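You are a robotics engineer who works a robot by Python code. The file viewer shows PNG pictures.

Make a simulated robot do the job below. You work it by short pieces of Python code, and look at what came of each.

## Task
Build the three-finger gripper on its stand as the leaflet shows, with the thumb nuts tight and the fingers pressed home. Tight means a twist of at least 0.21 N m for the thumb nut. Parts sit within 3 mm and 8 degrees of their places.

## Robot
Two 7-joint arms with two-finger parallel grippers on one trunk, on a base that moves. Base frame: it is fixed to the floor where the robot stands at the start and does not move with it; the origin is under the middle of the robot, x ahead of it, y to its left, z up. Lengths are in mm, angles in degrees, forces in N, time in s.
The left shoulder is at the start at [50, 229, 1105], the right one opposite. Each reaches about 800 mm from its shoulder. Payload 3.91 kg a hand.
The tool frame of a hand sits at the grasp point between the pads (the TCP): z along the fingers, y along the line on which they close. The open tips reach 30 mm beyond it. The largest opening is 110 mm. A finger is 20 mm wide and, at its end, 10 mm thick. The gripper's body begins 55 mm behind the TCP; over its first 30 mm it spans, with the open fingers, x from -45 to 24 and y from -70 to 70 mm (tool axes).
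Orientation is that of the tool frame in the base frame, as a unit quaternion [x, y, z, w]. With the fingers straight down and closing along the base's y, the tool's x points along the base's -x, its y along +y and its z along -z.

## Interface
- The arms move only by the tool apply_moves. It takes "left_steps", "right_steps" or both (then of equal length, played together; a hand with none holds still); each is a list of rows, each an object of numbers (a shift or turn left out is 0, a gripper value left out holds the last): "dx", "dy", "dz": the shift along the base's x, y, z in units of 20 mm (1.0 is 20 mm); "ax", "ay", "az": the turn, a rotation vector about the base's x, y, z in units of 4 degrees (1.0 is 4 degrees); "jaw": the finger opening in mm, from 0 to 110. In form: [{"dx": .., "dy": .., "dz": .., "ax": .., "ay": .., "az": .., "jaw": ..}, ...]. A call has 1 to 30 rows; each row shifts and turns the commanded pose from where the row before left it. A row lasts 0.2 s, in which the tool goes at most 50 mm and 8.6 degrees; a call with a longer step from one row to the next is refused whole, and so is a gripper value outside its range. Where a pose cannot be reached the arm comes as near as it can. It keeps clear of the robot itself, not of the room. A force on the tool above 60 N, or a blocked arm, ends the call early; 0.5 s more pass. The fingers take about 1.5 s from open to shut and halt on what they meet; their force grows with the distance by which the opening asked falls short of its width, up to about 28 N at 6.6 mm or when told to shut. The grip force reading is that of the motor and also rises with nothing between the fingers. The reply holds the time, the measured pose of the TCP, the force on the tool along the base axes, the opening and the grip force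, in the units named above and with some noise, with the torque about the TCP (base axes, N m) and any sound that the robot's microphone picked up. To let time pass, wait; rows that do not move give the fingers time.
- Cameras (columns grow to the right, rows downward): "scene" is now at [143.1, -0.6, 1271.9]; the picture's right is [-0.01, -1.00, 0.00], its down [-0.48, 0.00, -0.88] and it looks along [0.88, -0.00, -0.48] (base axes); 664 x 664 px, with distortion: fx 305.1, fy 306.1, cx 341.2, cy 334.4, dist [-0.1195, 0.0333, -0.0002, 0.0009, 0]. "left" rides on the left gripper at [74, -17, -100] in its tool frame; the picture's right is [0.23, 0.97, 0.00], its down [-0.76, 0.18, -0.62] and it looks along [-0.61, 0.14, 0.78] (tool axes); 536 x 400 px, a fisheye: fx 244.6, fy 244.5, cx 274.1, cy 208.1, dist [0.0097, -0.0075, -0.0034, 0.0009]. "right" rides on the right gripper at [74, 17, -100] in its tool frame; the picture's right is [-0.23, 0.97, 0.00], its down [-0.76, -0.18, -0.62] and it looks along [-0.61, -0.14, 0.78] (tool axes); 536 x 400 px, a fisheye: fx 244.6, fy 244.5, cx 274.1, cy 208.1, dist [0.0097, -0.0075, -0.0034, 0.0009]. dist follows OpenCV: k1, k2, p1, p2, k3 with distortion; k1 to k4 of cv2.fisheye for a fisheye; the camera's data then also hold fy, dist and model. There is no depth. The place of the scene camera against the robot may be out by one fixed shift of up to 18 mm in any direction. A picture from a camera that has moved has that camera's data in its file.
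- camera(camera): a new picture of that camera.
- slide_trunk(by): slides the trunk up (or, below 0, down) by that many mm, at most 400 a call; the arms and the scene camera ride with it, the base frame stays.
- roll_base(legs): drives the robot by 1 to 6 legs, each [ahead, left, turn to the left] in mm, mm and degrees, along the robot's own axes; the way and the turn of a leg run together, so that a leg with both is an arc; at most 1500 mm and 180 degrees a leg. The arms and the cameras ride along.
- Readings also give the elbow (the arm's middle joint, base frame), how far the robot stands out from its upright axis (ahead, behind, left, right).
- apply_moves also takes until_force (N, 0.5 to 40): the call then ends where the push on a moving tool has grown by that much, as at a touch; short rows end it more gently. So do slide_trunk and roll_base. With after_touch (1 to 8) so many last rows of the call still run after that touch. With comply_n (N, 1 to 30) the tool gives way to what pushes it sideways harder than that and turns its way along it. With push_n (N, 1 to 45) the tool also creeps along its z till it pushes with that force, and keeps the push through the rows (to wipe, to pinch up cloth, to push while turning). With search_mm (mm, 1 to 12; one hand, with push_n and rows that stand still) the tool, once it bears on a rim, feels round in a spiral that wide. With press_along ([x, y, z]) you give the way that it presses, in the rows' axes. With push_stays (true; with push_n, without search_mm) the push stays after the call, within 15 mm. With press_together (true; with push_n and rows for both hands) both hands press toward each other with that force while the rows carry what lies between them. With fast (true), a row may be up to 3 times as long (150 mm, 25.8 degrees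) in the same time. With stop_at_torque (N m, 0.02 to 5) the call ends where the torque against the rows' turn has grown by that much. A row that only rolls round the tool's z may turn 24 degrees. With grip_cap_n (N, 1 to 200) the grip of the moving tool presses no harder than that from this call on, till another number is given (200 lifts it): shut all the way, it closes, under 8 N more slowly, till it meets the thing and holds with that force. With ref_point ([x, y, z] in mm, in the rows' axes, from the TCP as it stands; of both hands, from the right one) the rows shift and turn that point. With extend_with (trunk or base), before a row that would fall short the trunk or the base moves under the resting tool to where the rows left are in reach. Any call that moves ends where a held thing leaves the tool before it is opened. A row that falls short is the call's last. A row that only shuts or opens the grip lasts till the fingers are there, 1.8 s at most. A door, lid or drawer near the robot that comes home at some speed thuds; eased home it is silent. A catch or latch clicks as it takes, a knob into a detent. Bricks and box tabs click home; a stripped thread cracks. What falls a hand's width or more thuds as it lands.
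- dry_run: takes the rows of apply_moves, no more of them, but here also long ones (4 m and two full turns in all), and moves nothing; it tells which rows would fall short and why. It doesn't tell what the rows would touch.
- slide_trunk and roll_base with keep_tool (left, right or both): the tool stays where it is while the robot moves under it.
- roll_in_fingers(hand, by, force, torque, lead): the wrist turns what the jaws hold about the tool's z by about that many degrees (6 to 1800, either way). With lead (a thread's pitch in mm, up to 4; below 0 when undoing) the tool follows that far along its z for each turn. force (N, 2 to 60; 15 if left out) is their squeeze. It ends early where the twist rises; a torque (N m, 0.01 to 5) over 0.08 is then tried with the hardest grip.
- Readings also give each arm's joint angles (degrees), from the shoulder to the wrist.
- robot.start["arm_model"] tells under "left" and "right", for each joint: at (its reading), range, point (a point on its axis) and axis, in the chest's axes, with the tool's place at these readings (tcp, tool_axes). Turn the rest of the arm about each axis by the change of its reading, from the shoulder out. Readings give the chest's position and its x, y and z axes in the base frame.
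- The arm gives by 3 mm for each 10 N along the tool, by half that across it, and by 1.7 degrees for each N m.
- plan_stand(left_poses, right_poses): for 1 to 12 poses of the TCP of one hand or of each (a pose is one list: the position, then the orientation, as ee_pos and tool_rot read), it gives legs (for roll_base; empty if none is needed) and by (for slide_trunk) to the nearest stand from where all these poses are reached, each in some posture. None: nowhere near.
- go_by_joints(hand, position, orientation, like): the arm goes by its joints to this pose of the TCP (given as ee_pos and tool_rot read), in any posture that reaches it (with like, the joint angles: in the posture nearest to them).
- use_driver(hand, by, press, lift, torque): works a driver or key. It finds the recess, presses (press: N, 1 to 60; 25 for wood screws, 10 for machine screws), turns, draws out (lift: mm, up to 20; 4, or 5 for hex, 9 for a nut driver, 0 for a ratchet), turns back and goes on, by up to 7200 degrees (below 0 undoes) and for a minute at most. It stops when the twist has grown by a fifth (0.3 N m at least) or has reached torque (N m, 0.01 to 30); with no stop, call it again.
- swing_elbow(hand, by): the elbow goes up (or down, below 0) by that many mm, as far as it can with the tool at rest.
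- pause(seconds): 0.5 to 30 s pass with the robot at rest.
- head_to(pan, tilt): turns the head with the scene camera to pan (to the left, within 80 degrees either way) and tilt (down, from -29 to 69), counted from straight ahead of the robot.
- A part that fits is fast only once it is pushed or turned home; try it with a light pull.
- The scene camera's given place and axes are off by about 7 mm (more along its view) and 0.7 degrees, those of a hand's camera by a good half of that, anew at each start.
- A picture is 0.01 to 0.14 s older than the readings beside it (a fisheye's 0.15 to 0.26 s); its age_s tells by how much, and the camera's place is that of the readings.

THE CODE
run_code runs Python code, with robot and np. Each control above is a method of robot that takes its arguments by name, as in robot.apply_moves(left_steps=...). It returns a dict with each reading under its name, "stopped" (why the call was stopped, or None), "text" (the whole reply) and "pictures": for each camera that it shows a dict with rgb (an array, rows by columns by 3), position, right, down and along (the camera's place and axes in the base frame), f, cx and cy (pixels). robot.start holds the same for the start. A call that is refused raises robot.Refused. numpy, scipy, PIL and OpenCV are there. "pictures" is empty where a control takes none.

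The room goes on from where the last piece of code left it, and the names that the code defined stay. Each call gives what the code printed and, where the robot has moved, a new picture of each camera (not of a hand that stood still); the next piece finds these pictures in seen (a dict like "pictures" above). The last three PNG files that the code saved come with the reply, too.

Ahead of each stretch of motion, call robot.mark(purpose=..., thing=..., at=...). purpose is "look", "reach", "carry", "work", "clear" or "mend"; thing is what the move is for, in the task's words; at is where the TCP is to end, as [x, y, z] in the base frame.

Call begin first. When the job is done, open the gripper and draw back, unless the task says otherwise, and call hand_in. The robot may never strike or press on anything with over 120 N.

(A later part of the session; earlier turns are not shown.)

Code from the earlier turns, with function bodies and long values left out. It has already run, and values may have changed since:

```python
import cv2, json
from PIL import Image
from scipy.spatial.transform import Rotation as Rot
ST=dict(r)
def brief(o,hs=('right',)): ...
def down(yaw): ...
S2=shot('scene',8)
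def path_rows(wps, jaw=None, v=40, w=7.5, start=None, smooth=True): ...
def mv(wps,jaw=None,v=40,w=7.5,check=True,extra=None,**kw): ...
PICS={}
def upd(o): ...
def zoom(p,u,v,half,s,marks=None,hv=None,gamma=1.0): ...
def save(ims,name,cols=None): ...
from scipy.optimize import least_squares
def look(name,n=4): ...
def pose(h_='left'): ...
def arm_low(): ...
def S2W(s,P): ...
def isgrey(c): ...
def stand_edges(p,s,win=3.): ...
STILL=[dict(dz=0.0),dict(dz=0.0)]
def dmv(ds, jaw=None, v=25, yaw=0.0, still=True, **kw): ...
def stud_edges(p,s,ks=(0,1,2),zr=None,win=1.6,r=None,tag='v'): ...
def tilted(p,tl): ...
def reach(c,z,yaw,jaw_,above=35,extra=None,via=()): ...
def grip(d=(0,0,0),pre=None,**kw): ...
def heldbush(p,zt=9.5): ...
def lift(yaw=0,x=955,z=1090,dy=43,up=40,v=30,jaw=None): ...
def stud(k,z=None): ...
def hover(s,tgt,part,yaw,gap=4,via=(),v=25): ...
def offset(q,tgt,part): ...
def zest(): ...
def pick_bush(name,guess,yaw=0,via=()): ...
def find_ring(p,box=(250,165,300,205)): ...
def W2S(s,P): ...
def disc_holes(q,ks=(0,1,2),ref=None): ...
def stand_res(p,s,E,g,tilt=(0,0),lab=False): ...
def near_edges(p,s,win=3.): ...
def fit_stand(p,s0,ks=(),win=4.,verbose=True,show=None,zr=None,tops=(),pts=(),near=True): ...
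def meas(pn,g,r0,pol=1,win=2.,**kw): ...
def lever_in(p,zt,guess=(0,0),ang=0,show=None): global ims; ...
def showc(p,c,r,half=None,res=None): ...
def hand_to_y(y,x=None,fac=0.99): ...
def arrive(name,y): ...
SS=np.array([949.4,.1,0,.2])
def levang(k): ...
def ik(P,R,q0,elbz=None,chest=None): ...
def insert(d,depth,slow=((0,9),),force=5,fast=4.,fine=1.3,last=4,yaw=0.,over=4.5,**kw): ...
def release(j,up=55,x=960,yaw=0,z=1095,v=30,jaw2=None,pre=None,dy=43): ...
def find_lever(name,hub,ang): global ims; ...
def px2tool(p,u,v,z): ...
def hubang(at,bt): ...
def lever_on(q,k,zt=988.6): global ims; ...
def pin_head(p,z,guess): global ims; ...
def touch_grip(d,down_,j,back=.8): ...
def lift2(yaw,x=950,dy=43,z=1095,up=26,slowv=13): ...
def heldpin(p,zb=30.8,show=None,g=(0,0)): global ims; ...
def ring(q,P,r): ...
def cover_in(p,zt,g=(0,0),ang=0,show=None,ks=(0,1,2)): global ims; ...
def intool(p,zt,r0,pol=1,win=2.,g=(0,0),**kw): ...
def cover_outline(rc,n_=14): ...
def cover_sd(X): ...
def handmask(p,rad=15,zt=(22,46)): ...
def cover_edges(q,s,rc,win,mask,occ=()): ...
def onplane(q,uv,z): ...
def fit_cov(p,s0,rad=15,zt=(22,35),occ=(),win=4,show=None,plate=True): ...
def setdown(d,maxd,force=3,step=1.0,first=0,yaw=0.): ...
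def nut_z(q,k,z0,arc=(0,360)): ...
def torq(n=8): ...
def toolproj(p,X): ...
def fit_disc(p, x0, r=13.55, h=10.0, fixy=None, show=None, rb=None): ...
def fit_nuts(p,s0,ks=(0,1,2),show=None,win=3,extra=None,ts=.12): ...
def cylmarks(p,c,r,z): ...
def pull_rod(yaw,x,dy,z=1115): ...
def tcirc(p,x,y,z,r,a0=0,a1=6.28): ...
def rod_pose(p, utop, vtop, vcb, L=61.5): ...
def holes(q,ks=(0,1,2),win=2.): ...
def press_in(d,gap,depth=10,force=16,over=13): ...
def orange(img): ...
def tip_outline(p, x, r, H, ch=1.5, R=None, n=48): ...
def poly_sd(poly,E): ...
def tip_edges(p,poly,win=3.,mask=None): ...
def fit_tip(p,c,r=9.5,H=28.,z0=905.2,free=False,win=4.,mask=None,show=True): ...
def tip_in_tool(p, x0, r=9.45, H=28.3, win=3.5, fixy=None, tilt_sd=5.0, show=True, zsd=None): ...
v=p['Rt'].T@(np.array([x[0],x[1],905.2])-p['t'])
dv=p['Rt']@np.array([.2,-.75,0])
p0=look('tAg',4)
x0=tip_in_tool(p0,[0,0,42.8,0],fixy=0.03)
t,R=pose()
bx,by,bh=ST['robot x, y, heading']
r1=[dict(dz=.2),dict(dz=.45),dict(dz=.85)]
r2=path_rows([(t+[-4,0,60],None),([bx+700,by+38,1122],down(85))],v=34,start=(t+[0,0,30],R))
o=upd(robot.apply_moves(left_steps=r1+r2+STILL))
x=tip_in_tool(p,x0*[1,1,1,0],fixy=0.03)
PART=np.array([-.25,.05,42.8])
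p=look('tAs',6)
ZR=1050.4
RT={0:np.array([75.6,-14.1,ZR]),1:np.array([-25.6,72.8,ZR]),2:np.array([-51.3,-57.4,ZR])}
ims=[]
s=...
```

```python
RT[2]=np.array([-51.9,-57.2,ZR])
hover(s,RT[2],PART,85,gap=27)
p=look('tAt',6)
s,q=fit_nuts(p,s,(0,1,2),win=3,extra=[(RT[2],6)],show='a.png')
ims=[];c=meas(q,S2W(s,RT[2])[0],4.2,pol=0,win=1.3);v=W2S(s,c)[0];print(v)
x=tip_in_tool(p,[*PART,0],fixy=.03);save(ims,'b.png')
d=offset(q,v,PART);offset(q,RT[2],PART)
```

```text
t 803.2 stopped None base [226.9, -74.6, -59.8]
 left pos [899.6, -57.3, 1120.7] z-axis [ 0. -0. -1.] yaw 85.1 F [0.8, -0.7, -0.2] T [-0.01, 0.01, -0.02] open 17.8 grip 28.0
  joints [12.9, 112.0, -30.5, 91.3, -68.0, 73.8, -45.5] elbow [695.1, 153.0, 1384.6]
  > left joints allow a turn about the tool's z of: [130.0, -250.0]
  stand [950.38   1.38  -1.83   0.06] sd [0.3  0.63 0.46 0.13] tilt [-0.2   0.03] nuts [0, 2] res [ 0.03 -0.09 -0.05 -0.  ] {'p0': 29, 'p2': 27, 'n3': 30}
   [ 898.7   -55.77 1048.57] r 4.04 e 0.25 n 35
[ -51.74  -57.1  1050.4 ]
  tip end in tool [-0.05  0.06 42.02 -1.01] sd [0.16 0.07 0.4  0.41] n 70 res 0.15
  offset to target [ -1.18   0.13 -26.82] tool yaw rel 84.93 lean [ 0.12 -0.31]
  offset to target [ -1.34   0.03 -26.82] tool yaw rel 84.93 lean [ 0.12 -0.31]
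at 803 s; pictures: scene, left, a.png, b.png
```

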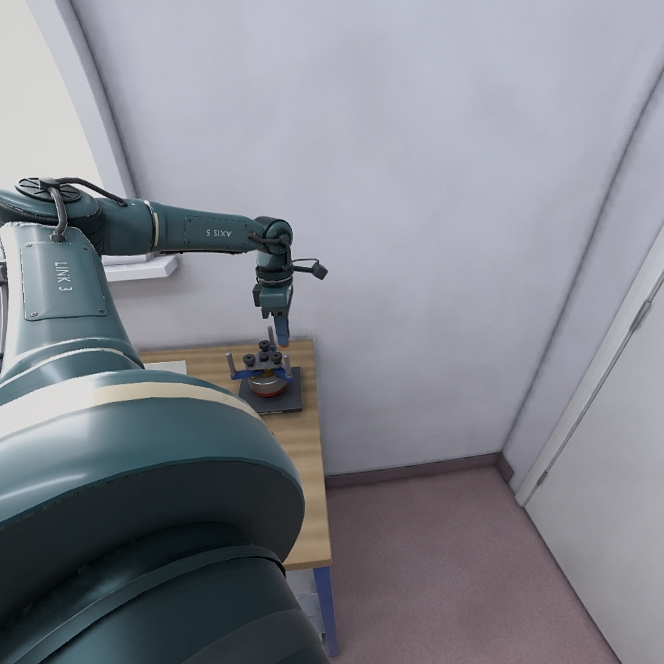

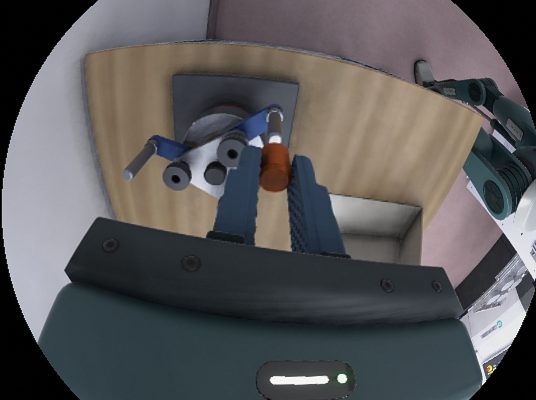

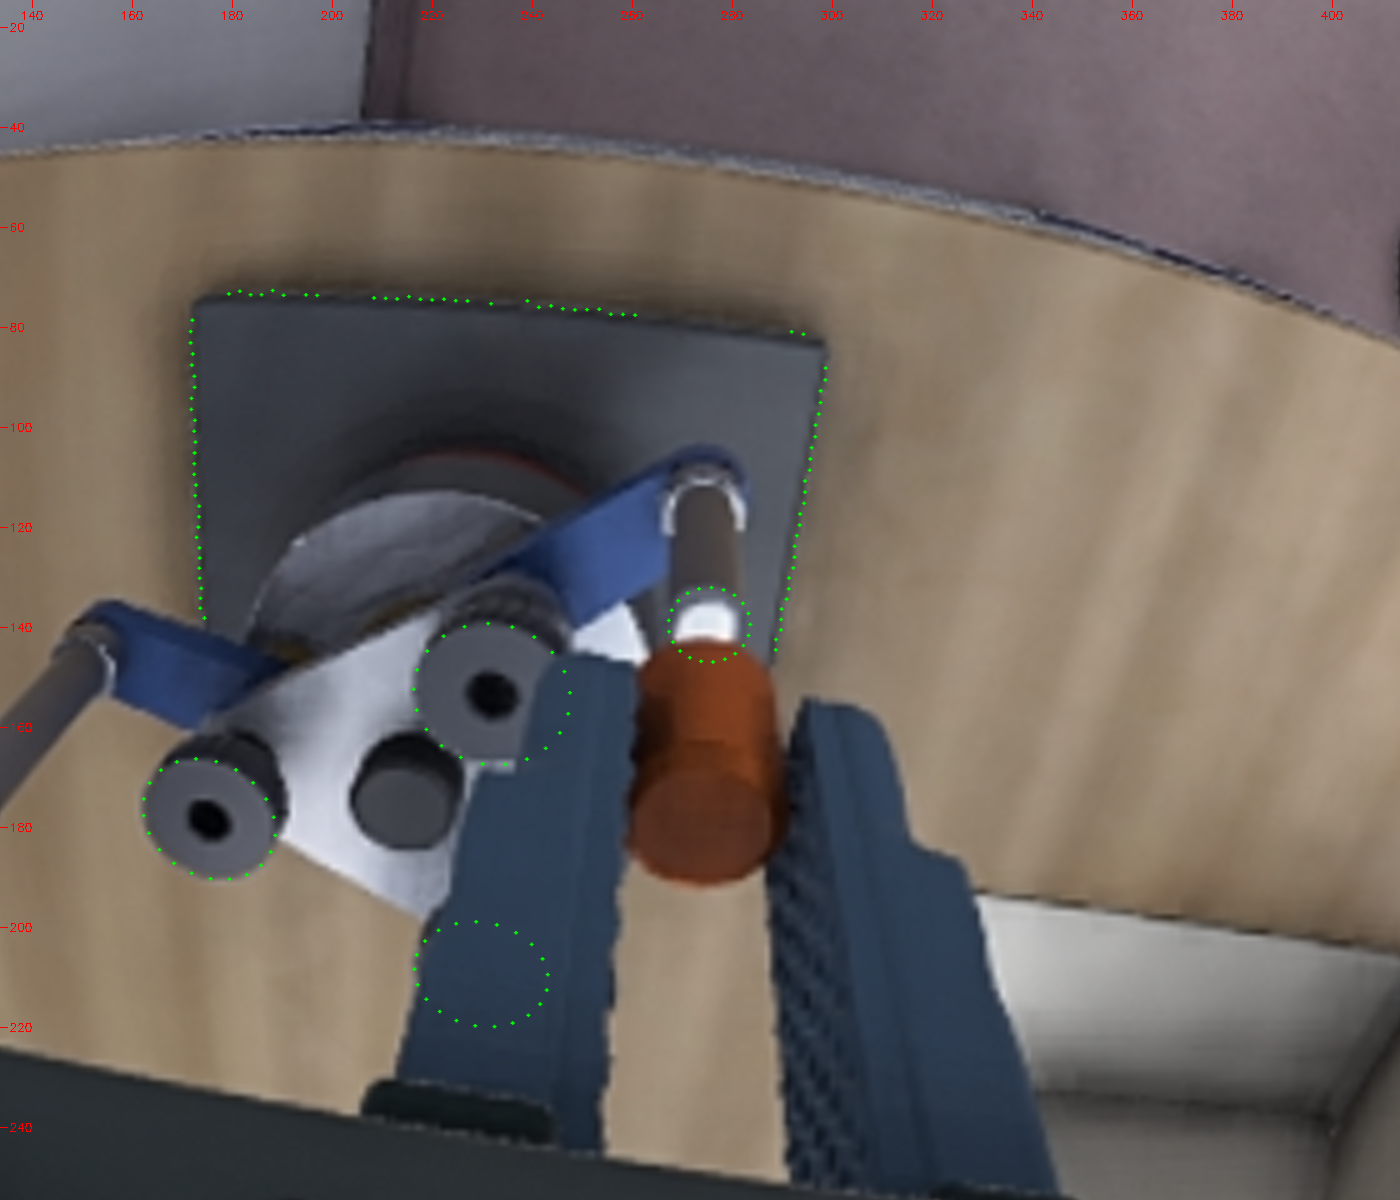

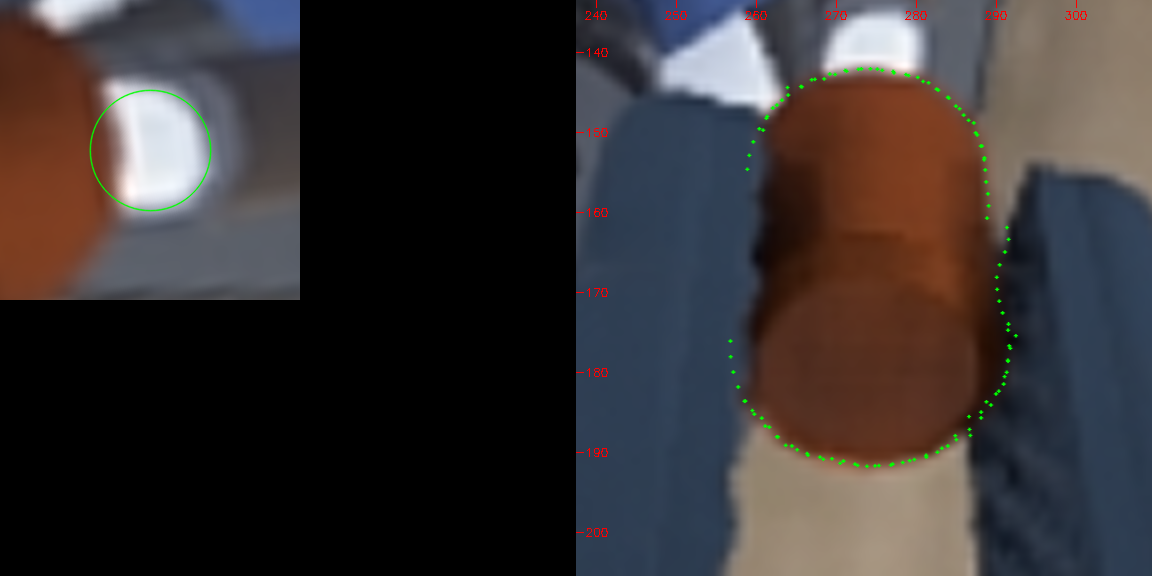

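```python
def cap_on(d,gap,depth=24,force=8,over=10):
    rows=[dict(dx=float(d[0]/20),dy=float(d[1]/20),dz=-.1)];done=2.
    while done<gap+depth+over:
        if done<gap-3.01: st=min(5,gap-3-done+.01) if gap-3-done>1.5 else 1.5
        elif done<gap+4: st=1.5
        elif done<gap+depth-9: st=3.5
        else: st=1.8
        rows.append(dict(dz=float(-st/20)));done+=st
    assert len(rows)<=30,len(rows)
    tx=robot.dry_run(left_steps=rows)['text'];assert tx.startswith('every row'),tx
    z0=zest()
    o=upd(robot.apply_moves(left_steps=rows,until_force=force));brief(o,('left',))
    print('  rows',len(rows),'went down %.1f; gap was %.1f'%(z0-zest(),gap));return o
cap_on([-1.1,.15],26.8)
o=upd(robot.pause(seconds=.5));print(o['left_mean force'],o['left_torque'])
p=look('tAu',6)
s,q=fit_nuts(p,s,(0,1,2),win=3,extra=[(RT[2],6)],show='a.png')
ims=[];x=tip_in_tool(p,[*PART,0],fixy=.03);d=offset(q,RT[2],PART)
```

```text
t 806.4 stopped stopped in row 13 (left hand): the force on the tool changed by as much as was asked; the commanded pose now lies on the row's line, as far along as the tool got base [226.9, -74.6, -59.8]
 left pos [897.3, -57.3, 1090.3] z-axis [ 0.01 -0.   -1.  ] yaw 85.1 F [0.0, -0.3, -0.3] T [0.0, -0.03, 0.0] open 17.8 grip 27.7
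  joints [11.9, 110.1, -32.6, 92.2, -70.2, 70.1, -44.2] elbow [699.4, 148.4, 1375.3]
  > left joints allow a turn about the tool's z of: [130.0, -260.0]
  > heard: pop
  > stopped in row 13 (left hand): the force on the tool changed by as much as was asked; the commanded pose now lies on the row's line, as far along as the tool got
  rows 25 went down 29.6; gap was 26.8
[-0.27, -0.05, -0.23] [0.02, -0.01, 0.01]
  stand [949.8    1.55  -0.09   0.11] sd [0.42 0.7  0.37 0.15] tilt [-0.15 -0.02] nuts [0] res [ 0.01 -0.07] {'p0': 31, 'p1': 9, 'p2': 27, 'n3': 19}
  tip end in tool [ 0.21  0.01 41.78 -1.13] sd [0.16 0.07 0.41 0.43] n 70 res 0.23
  offset to target [0.45 0.9  2.32] tool yaw rel 84.95 lean [ 0.42 -0.12]
at 807 s; pictures: scene, left, a.png
```

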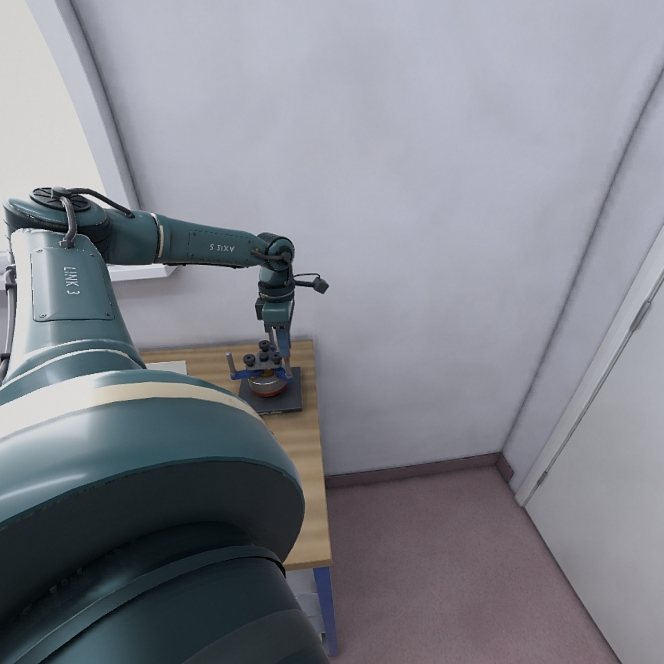

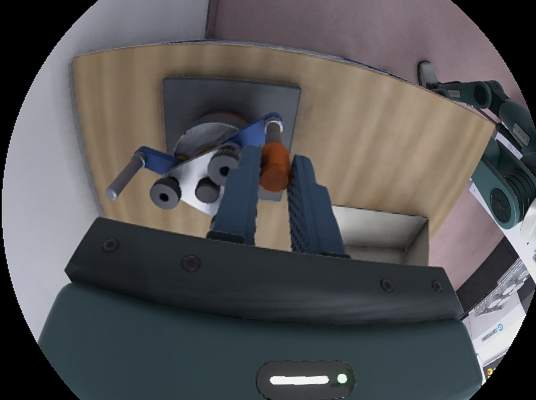

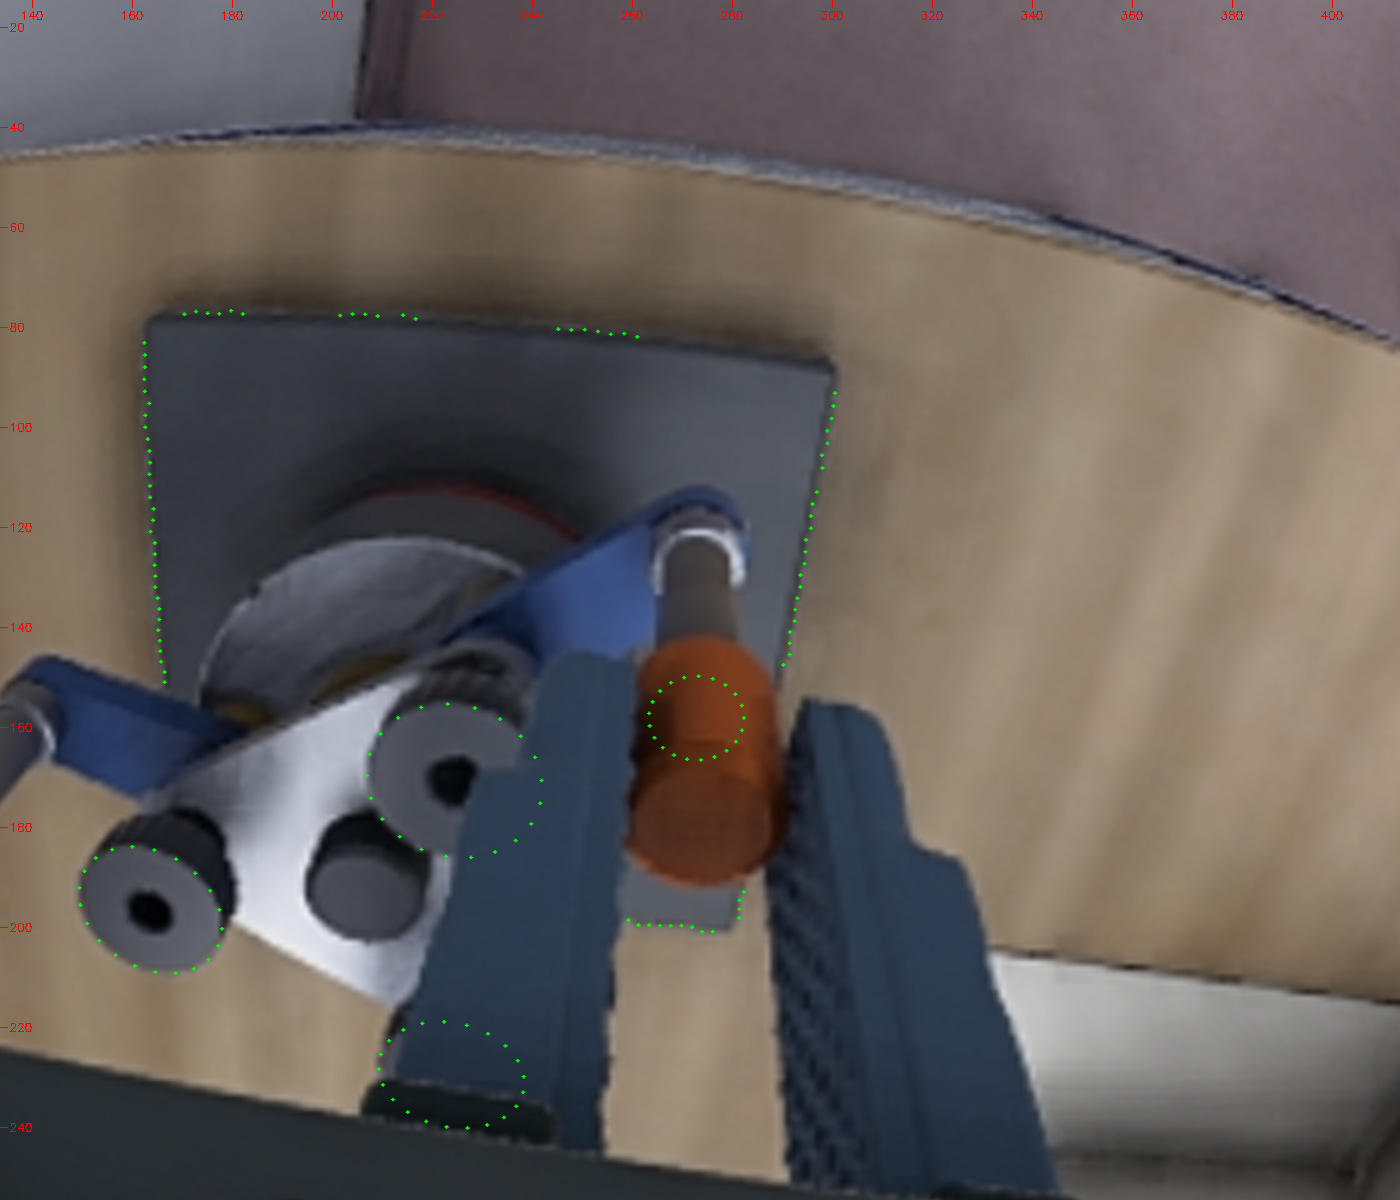

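```python
print([k for k in PICS])
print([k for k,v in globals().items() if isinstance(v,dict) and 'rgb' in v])
import glob;print(glob.glob('*.png'))
```

```text
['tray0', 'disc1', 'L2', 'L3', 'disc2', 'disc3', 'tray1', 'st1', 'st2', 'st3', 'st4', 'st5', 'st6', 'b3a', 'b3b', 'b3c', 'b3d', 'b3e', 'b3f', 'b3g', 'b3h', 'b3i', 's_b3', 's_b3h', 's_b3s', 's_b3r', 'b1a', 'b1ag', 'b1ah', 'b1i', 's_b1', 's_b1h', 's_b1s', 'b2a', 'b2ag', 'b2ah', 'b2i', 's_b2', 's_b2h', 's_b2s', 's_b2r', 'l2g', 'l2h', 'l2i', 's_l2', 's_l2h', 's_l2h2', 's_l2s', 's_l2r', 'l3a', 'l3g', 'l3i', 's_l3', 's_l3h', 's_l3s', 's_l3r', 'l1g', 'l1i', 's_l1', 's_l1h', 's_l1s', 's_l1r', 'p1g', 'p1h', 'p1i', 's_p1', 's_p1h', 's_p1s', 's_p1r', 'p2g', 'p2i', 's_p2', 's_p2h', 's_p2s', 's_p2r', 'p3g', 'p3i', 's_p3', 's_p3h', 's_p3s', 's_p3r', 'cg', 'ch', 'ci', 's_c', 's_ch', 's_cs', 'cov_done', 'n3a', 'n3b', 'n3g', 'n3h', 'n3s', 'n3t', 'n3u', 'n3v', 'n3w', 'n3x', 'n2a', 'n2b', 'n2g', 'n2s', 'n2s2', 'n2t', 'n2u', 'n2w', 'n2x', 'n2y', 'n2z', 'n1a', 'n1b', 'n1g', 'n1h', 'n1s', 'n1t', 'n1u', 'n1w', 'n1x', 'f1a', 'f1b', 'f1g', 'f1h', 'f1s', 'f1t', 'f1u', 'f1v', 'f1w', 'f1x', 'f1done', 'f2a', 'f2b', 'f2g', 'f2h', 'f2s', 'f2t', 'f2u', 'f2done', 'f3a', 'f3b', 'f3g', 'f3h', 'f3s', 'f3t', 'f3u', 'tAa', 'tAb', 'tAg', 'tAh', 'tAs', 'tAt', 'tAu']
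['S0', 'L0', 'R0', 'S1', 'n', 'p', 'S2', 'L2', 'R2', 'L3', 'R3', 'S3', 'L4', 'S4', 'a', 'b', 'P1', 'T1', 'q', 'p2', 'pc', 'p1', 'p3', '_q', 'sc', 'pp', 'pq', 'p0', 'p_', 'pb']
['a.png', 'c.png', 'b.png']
at 807 s; pictures: none, as the robot has not moved
```

```python
ims=[]
for nm in ('S0','S1','S2','S3','S4'):
    P_=globals()[nm];print(nm,P_['position'],P_['along'],P_['rgb'].shape)
    ims.append(cv2.resize(P_['rgb'],(390,390)))
save(ims,'a.png')
```

```text
S0 [ 143.1   -0.6 1271.9] [ 0.88 -0.   -0.48] (664, 664, 3)
S1 [ 114.    76.  1271.9] [ 0.65  0.58 -0.48] (664, 664, 3)
S2 [ 356.8  286.8 1257.9] [ 0.81  0.01 -0.59] (664, 664, 3)
S3 [ 287.3  165.1 1428.5] [ 0.4  -0.7  -0.59] (664, 664, 3)
S4 [ 292.2  764.6 1428.5] [ 0.41 -0.7  -0.59] (664, 664, 3)
at 807 s; pictures: a.png
```

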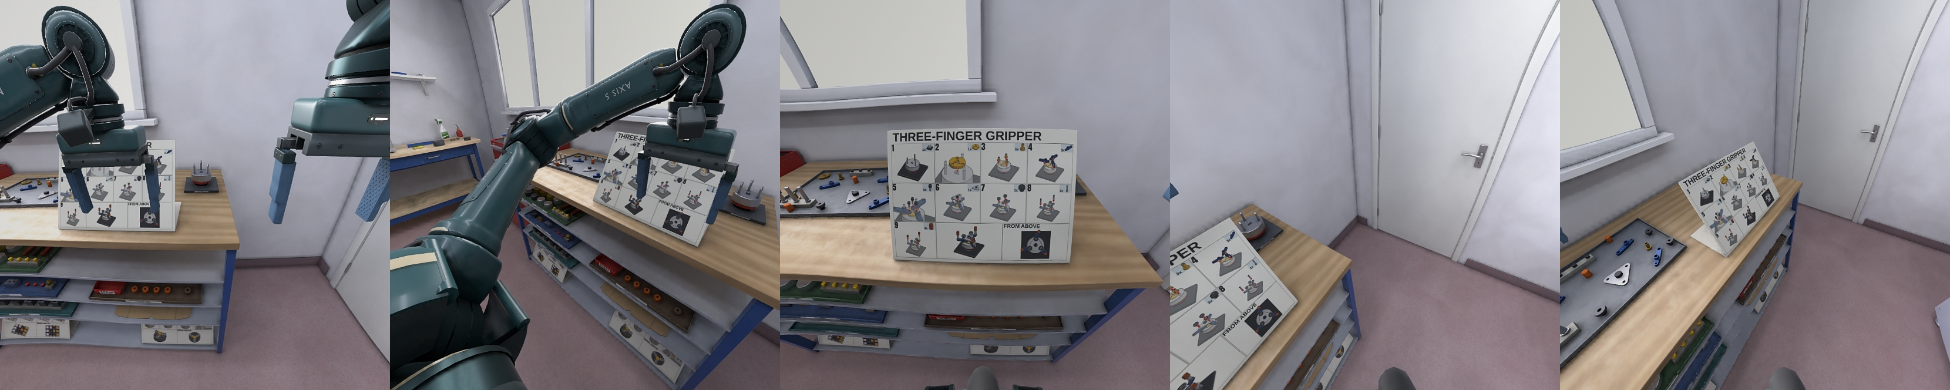

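```python
save([zoom(S2,455,355,30,10),zoom(S2,230,415,30,10),zoom(S2,318,413,30,10)],'a.png')
ims=[]
for nm in ('L0','R0','L2','R2','L3','R3','L4'):
    P_=globals()[nm];print(nm,P_['position'],P_['along']);ims.append(P_['rgb'][::1,::1])
save([cv2.resize(i,(480,358)) for i in ims],'b.png',4)
```

```text
L0 [ 318.9  119.9 1248.4] [ 0.61  0.14 -0.78]
R0 [ 245.5 -131.6 1282.3] [ 0.61 -0.14 -0.78]
L2 [ 489.4  674.3 1248.9] [ 0.61  0.15 -0.78]
R2 [ 468.4  -14.  1259.5] [ 0.61 -0.13 -0.78]
L3 [ 692.38  229.63 1415.46] [ 0.43 -0.46 -0.78]
R3 [  78.4  -77.7 1428.9] [ 0.18 -0.6  -0.78]
L4 [ 798.75  834.93 1247.27] [ 0.63  0.04 -0.78]
at 807 s; pictures: a.png, b.png
```

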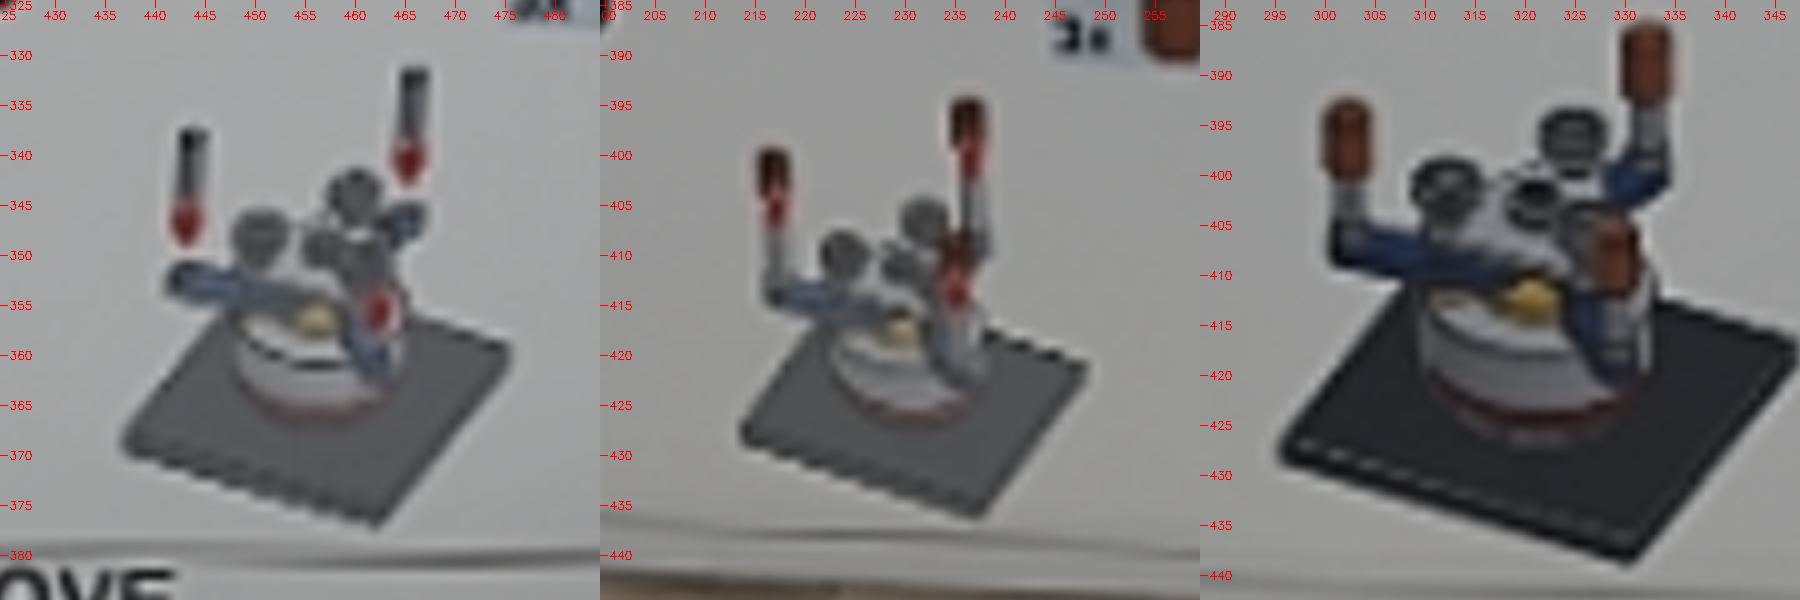

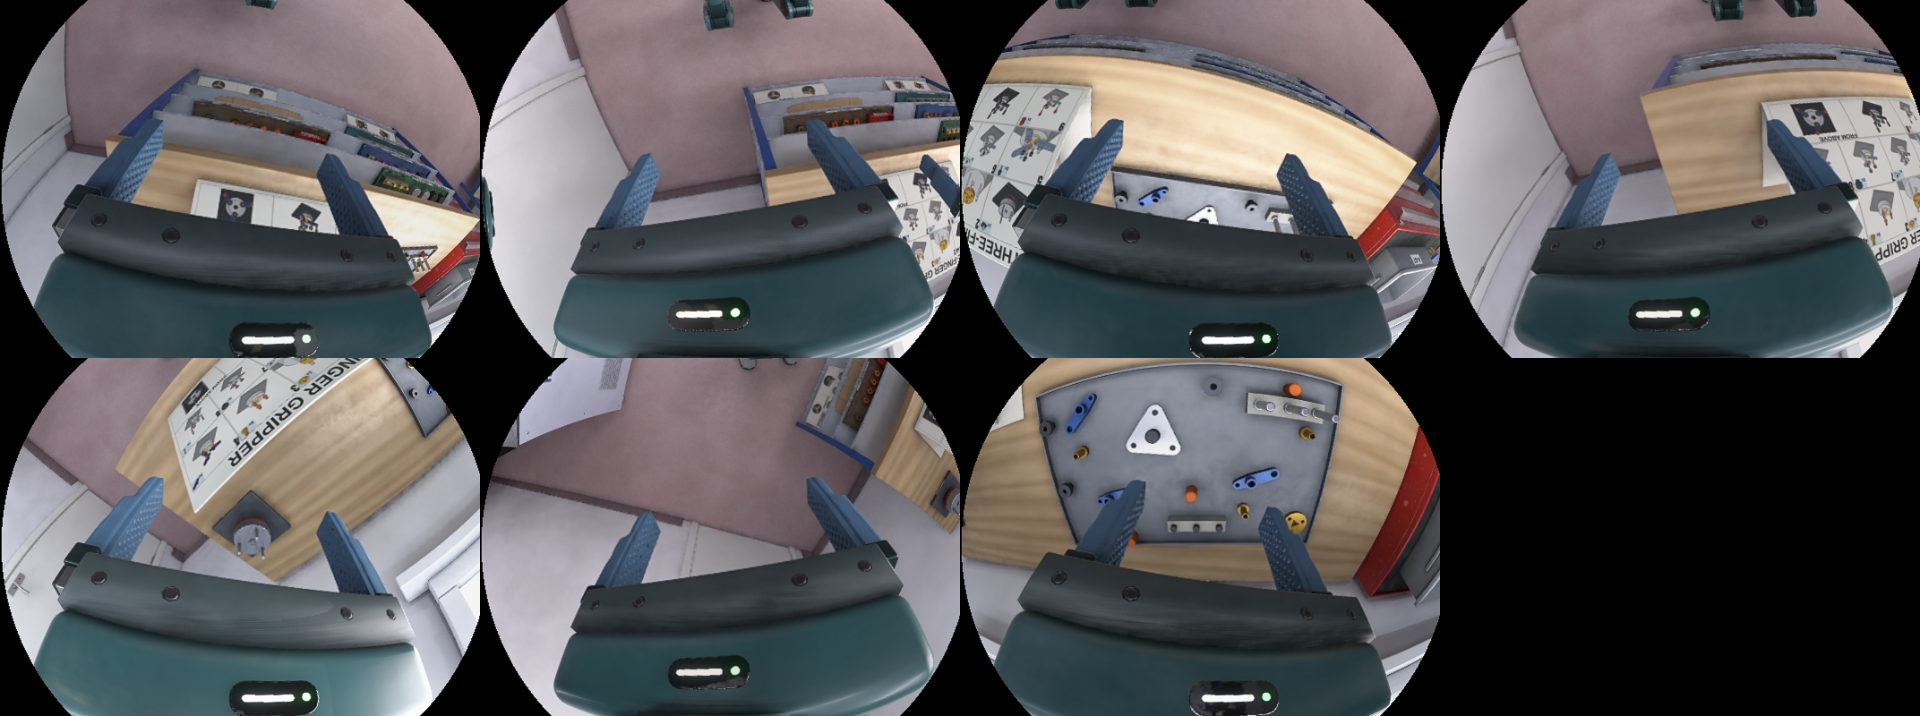

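```python
robot.mark(purpose='work',thing='orange tip',at=[897.5,-57,1069])
z0=zest()
rows=[dict(dx=.01,dy=.015,dz=-.06)]+[dict(dz=-.1) for i in range(17)]
o=upd(robot.apply_moves(left_steps=rows,until_force=18));brief(o,('left',));print('down',z0-zest())
o=upd(robot.pause(seconds=.5));print(o['left_mean force'],o['left_torque'])
p=look('tAv',6)
s,q=fit_nuts(p,s,(0,1,2),win=3,extra=[(RT[2],6)],show='a.png')
ims=[];x=tip_in_tool(p,[*PART,0],fixy=.03);d=offset(q,RT[2],x[:3]);save(ims,'b.png')
```

```text
t 810.9 stopped stopped in row 18 (left hand): the force on the tool changed by as much as was asked; the commanded pose now lies on the row's line, as far along as the tool got base [226.9, -74.6, -59.8]
 left pos [899.0, -58.3, 1069.6] z-axis [ 0.01 -0.   -1.  ] yaw 85.1 F [1.0, 0.5, 2.1] T [0.03, -0.02, 0.02] open 17.8 grip 28.0
  joints [10.6, 108.1, -33.3, 91.9, -71.9, 68.3, -43.7] elbow [705.7, 148.2, 1364.2]
  > left joints allow a turn about the tool's z of: [130.0, -260.0]
  > stopped in row 18 (left hand): the force on the tool changed by as much as was asked; the commanded pose now lies on the row's line, as far along as the tool got
down 21.667687340619523
[0.66, 0.55, 4.25] [-0.01, -0.09, 0.0]
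  stand [948.94   1.77  -1.36   0.1 ] sd [0.39 0.56 0.34 0.14] tilt [-0.08  0.03] nuts [0] res [-0.01 -0.08] {'p0': 33, 'p1': 9, 'p2': 29, 'n3': 19}
  tip end in tool [ 0.25 -0.   41.68 -1.39] sd [0.15 0.07 0.39 0.4 ] n 70 res 0.21
  offset to target [ 0.29  1.12 21.72] tool yaw rel 85.03 lean [ 0.38 -0.03]
at 811 s; pictures: scene, left, a.png, b.png
```

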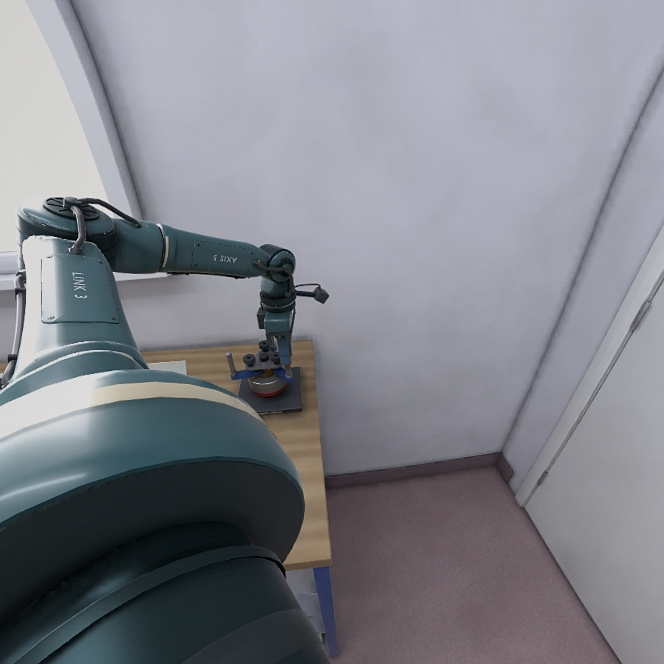

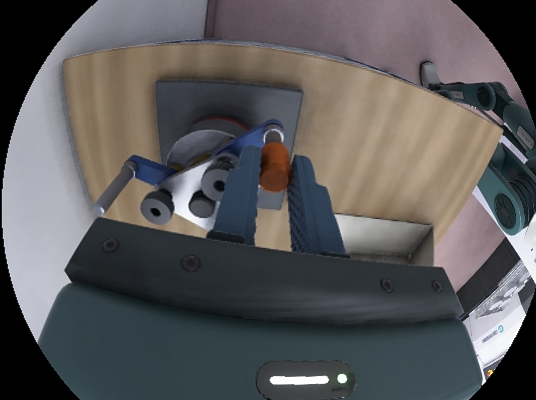

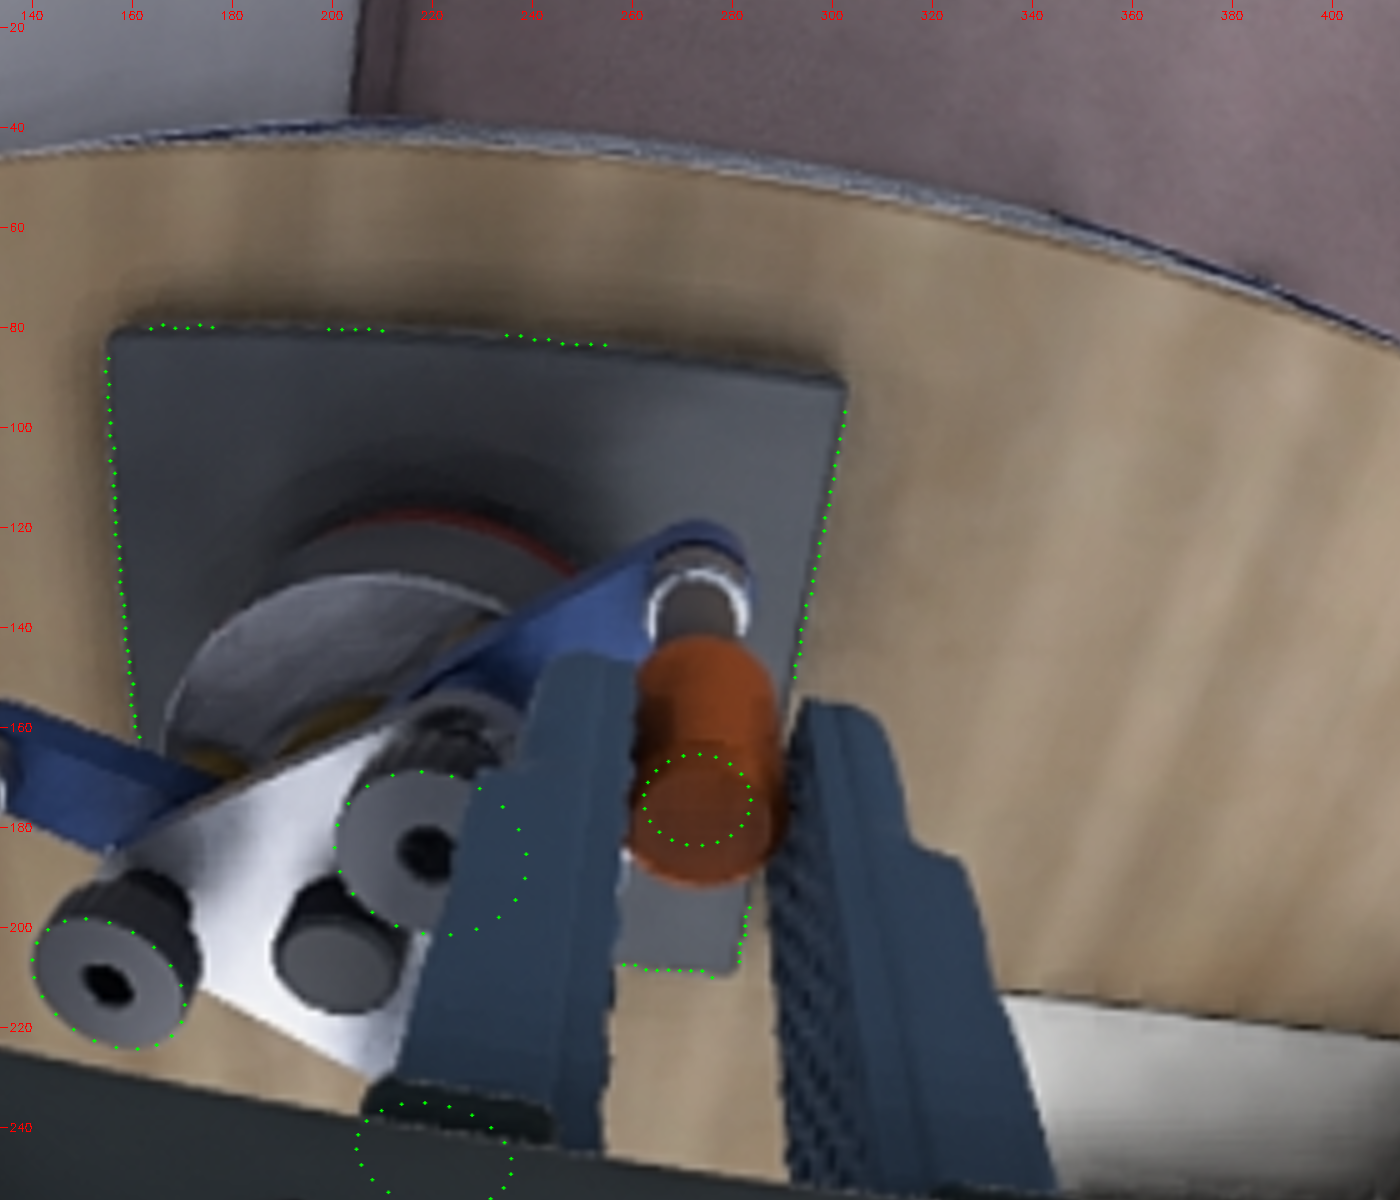

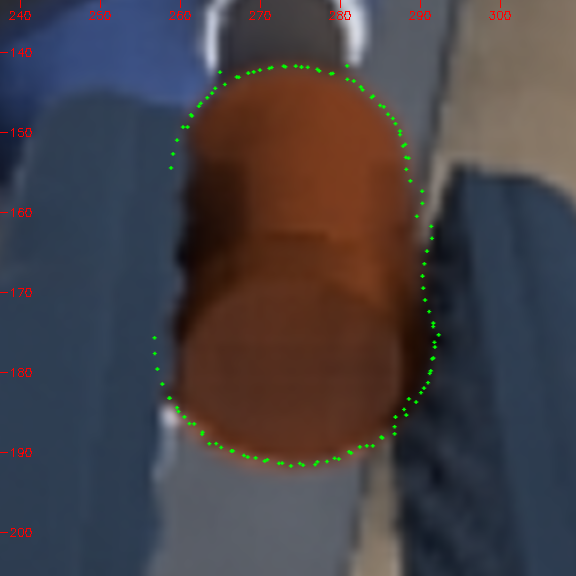

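```python
def lean(yaw,a): return Rot.from_euler('y',-a,degrees=True)*down(yaw)
t,R=pose();bx,by,bh=ST['robot x, y, heading']
RB=lean(0,18)
gp=np.array([1055.7,706,925.8])-RB.apply([0,0,22.3]);print('TCP',gp,'pad end',gp+RB.apply([[10,0,30],[-10,0,30]]))
for bxx,dyy in ((228,45),(208,45),(208,70),(228,70),(218,20)):
    off=np.array([bx-bxx,by+dyy-706,0])
    rows=path_rows([(t+[0,0,35],None),([bx+790,by+dyy,1120],RB),(gp+off+[0,0,60],None),(gp+off,None)],None,40,8.3)
    print(bxx,dyy,len(rows),robot.dry_run(left_steps=rows)['text'][:160])
```

```text
TCP [1048.81  706.    947.01] pad end [[1048.57  706.    915.39]
 [1067.59  706.    921.57]]
228 45 17 every row is in reach
208 45 18 every row is in reach
208 70 18 every row is in reach
228 70 17 every row is in reach
218 20 17 every row is in reach
at 811 s; pictures: scene
```

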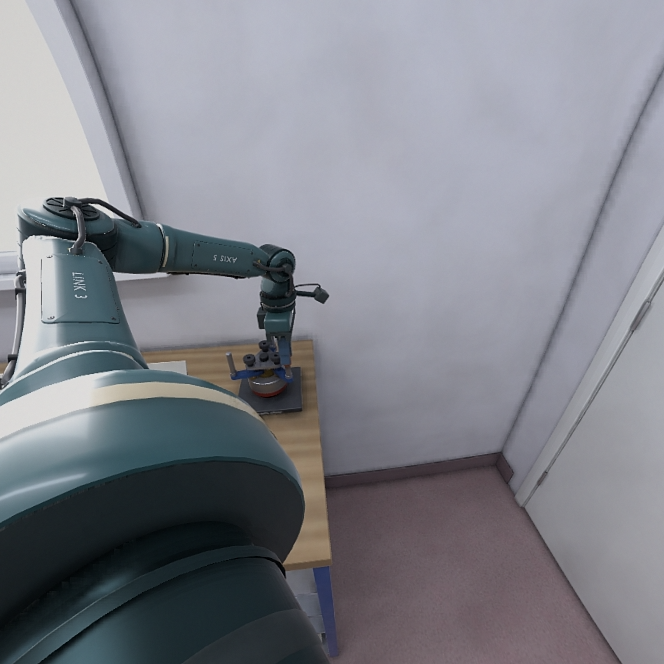

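```python
robot.mark(purpose='clear',thing='orange tip',at=[995,-30,1120])
upd(robot.apply_moves(left_steps=[dict(jaw=34.)]))
mv([(t+[0,0,36],None),([bx+768,by+45,1120],RB)],v=30,w=8.3,extra=STILL)
p=look('tAdone',5)
Image.fromarray(zoom(p,274,135,160,3,hv=130)).save('b.png')
robot.mark(purpose='reach',thing='orange tip',at=[1049,706,947])
hand_to_y(706,x=222)
robot.pause(seconds=.5)
p=look('tBa',5)
ims=[];x=fit_tip(p,[1055.7,706],r=9.3,H=28.3,win=5);ims.append(zoom(p,274,130,56,4));save(ims,'a.png')
```

```text
t 815.6 stopped None base [226.9, -74.6, -59.8]
 left pos [996.6, -31.8, 1117.7] z-axis [ 0.31  0.   -0.95] yaw -0.2 F [-0.1, 0.1, -0.2] T [-0.04, 0.0, 0.05] open 33.8 grip 0.1
  joints [14.3, 106.2, -30.2, 80.9, -85.1, 65.3, -133.5] elbow [706.2, 152.1, 1354.3]
  > left joints allow a turn about the tool's z of: [30.0, -310.0]
  arm centre line to leaflet top edge 181 shoulder [ 448.11   -1.96 1277.33] elbow [ 706.38  151.73 1356.05] wrist [ 936.84  -32.99 1299.67]
t 819.4 stopped None base [224.3, 649.7, -59.0]
 left pos [990.9, 699.2, 1117.4] z-axis [ 0.31  0.01 -0.95] yaw 0.3 F [0.0, 0.8, 0.5] T [-0.05, -0.02, -0.03] open 33.8 grip 0.0
  joints [14.3, 106.2, -30.2, 80.8, -85.1, 65.3, -133.5] elbow [704.3, 879.3, 1356.6]
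  tip [1053.62  707.85    9.18   28.3 ] n 43 res 0.11
at 820 s; pictures: scene, right, left, b.png, a.png
```

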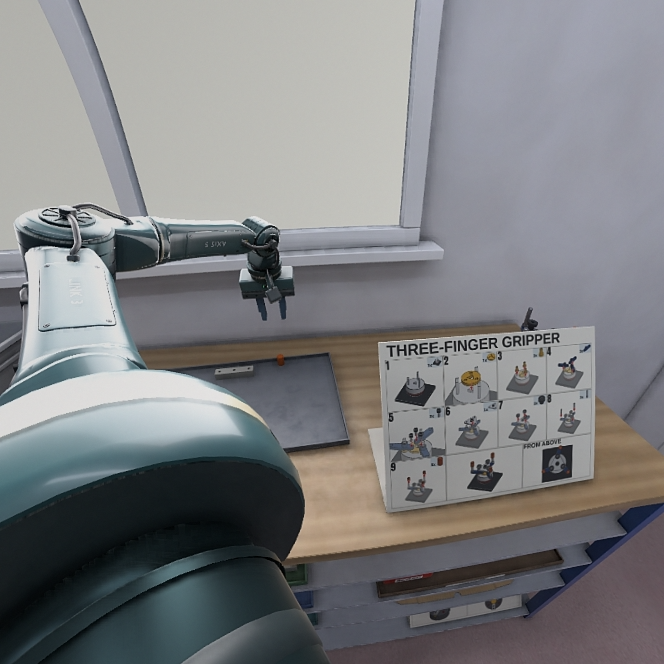

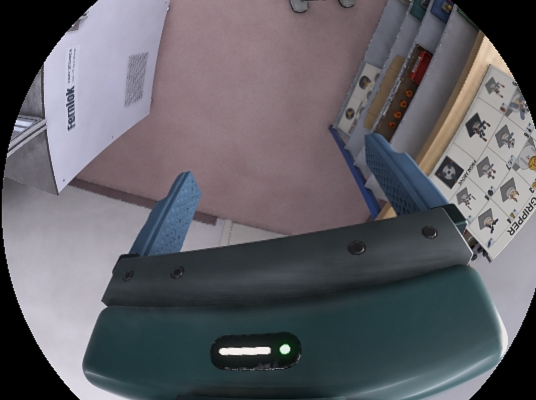

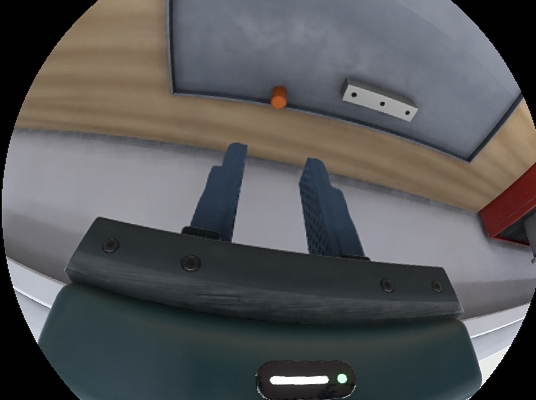

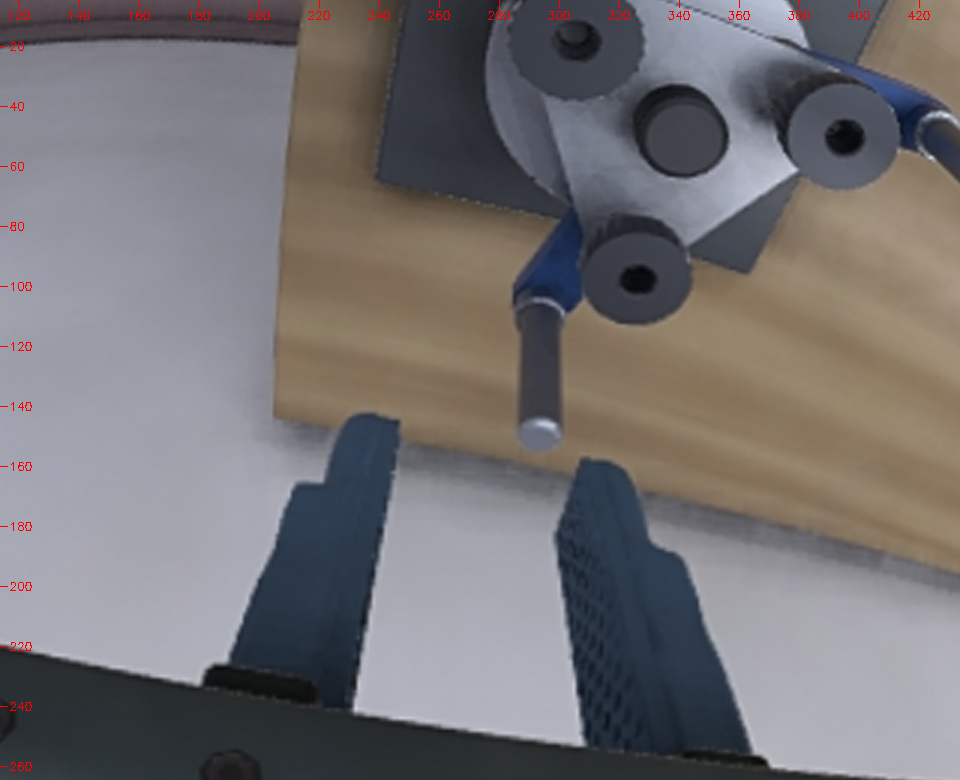

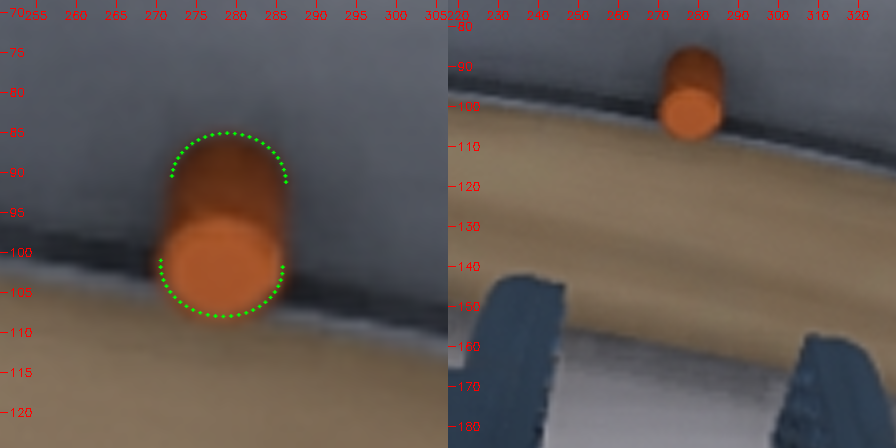

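```python
gp=np.array([1054.2,707.3,927.5])-RB.apply([0,0,22.3])
mv([(gp+[-6,0,55],RB),(gp+[0,0,22],None),(gp,None)],jaw=34,v=30,extra=STILL)
p=look('tBb',6)
ims=[];x=fit_tip(p,[1054.2,707.3],r=9.45,H=28.3,win=5);print(p['t'],ST['left_ee_pos'])
v=p['Rt'].T@(np.array([x[0],x[1],905.2])-p['t']);print(v)
xt=tip_in_tool(p,[*v,18],tilt_sd=.2)
save(ims,'a.png')
```

```text
t 822.0 stopped None base [219.2, 648.2, -59.0]
 left pos [1048.6, 707.9, 949.6] z-axis [ 0.31  0.   -0.95] yaw -0.3 F [0.3, -0.6, 0.9] T [-0.03, 0.0, -0.02] open 33.8 grip 0.1
  joints [20.0, 72.7, -22.1, 51.9, -111.7, 63.5, -148.5] elbow [724.3, 829.5, 1187.2]
  > left joints allow a turn about the tool's z of: [20.0, -340.0]
  tip [1056.04  706.03    9.46   28.35] n 101 res 0.07
[1048.68  707.03  948.29] [1048.6, 707.9, 949.6]
[ 6.35 -1.08 43.24]
  tip end in tool [ 6.48 -1.09 42.91 17.95] sd [0.09 0.03 0.18 0.19] n 101 res 0.08
at 822 s; pictures: scene, left, a.png
```

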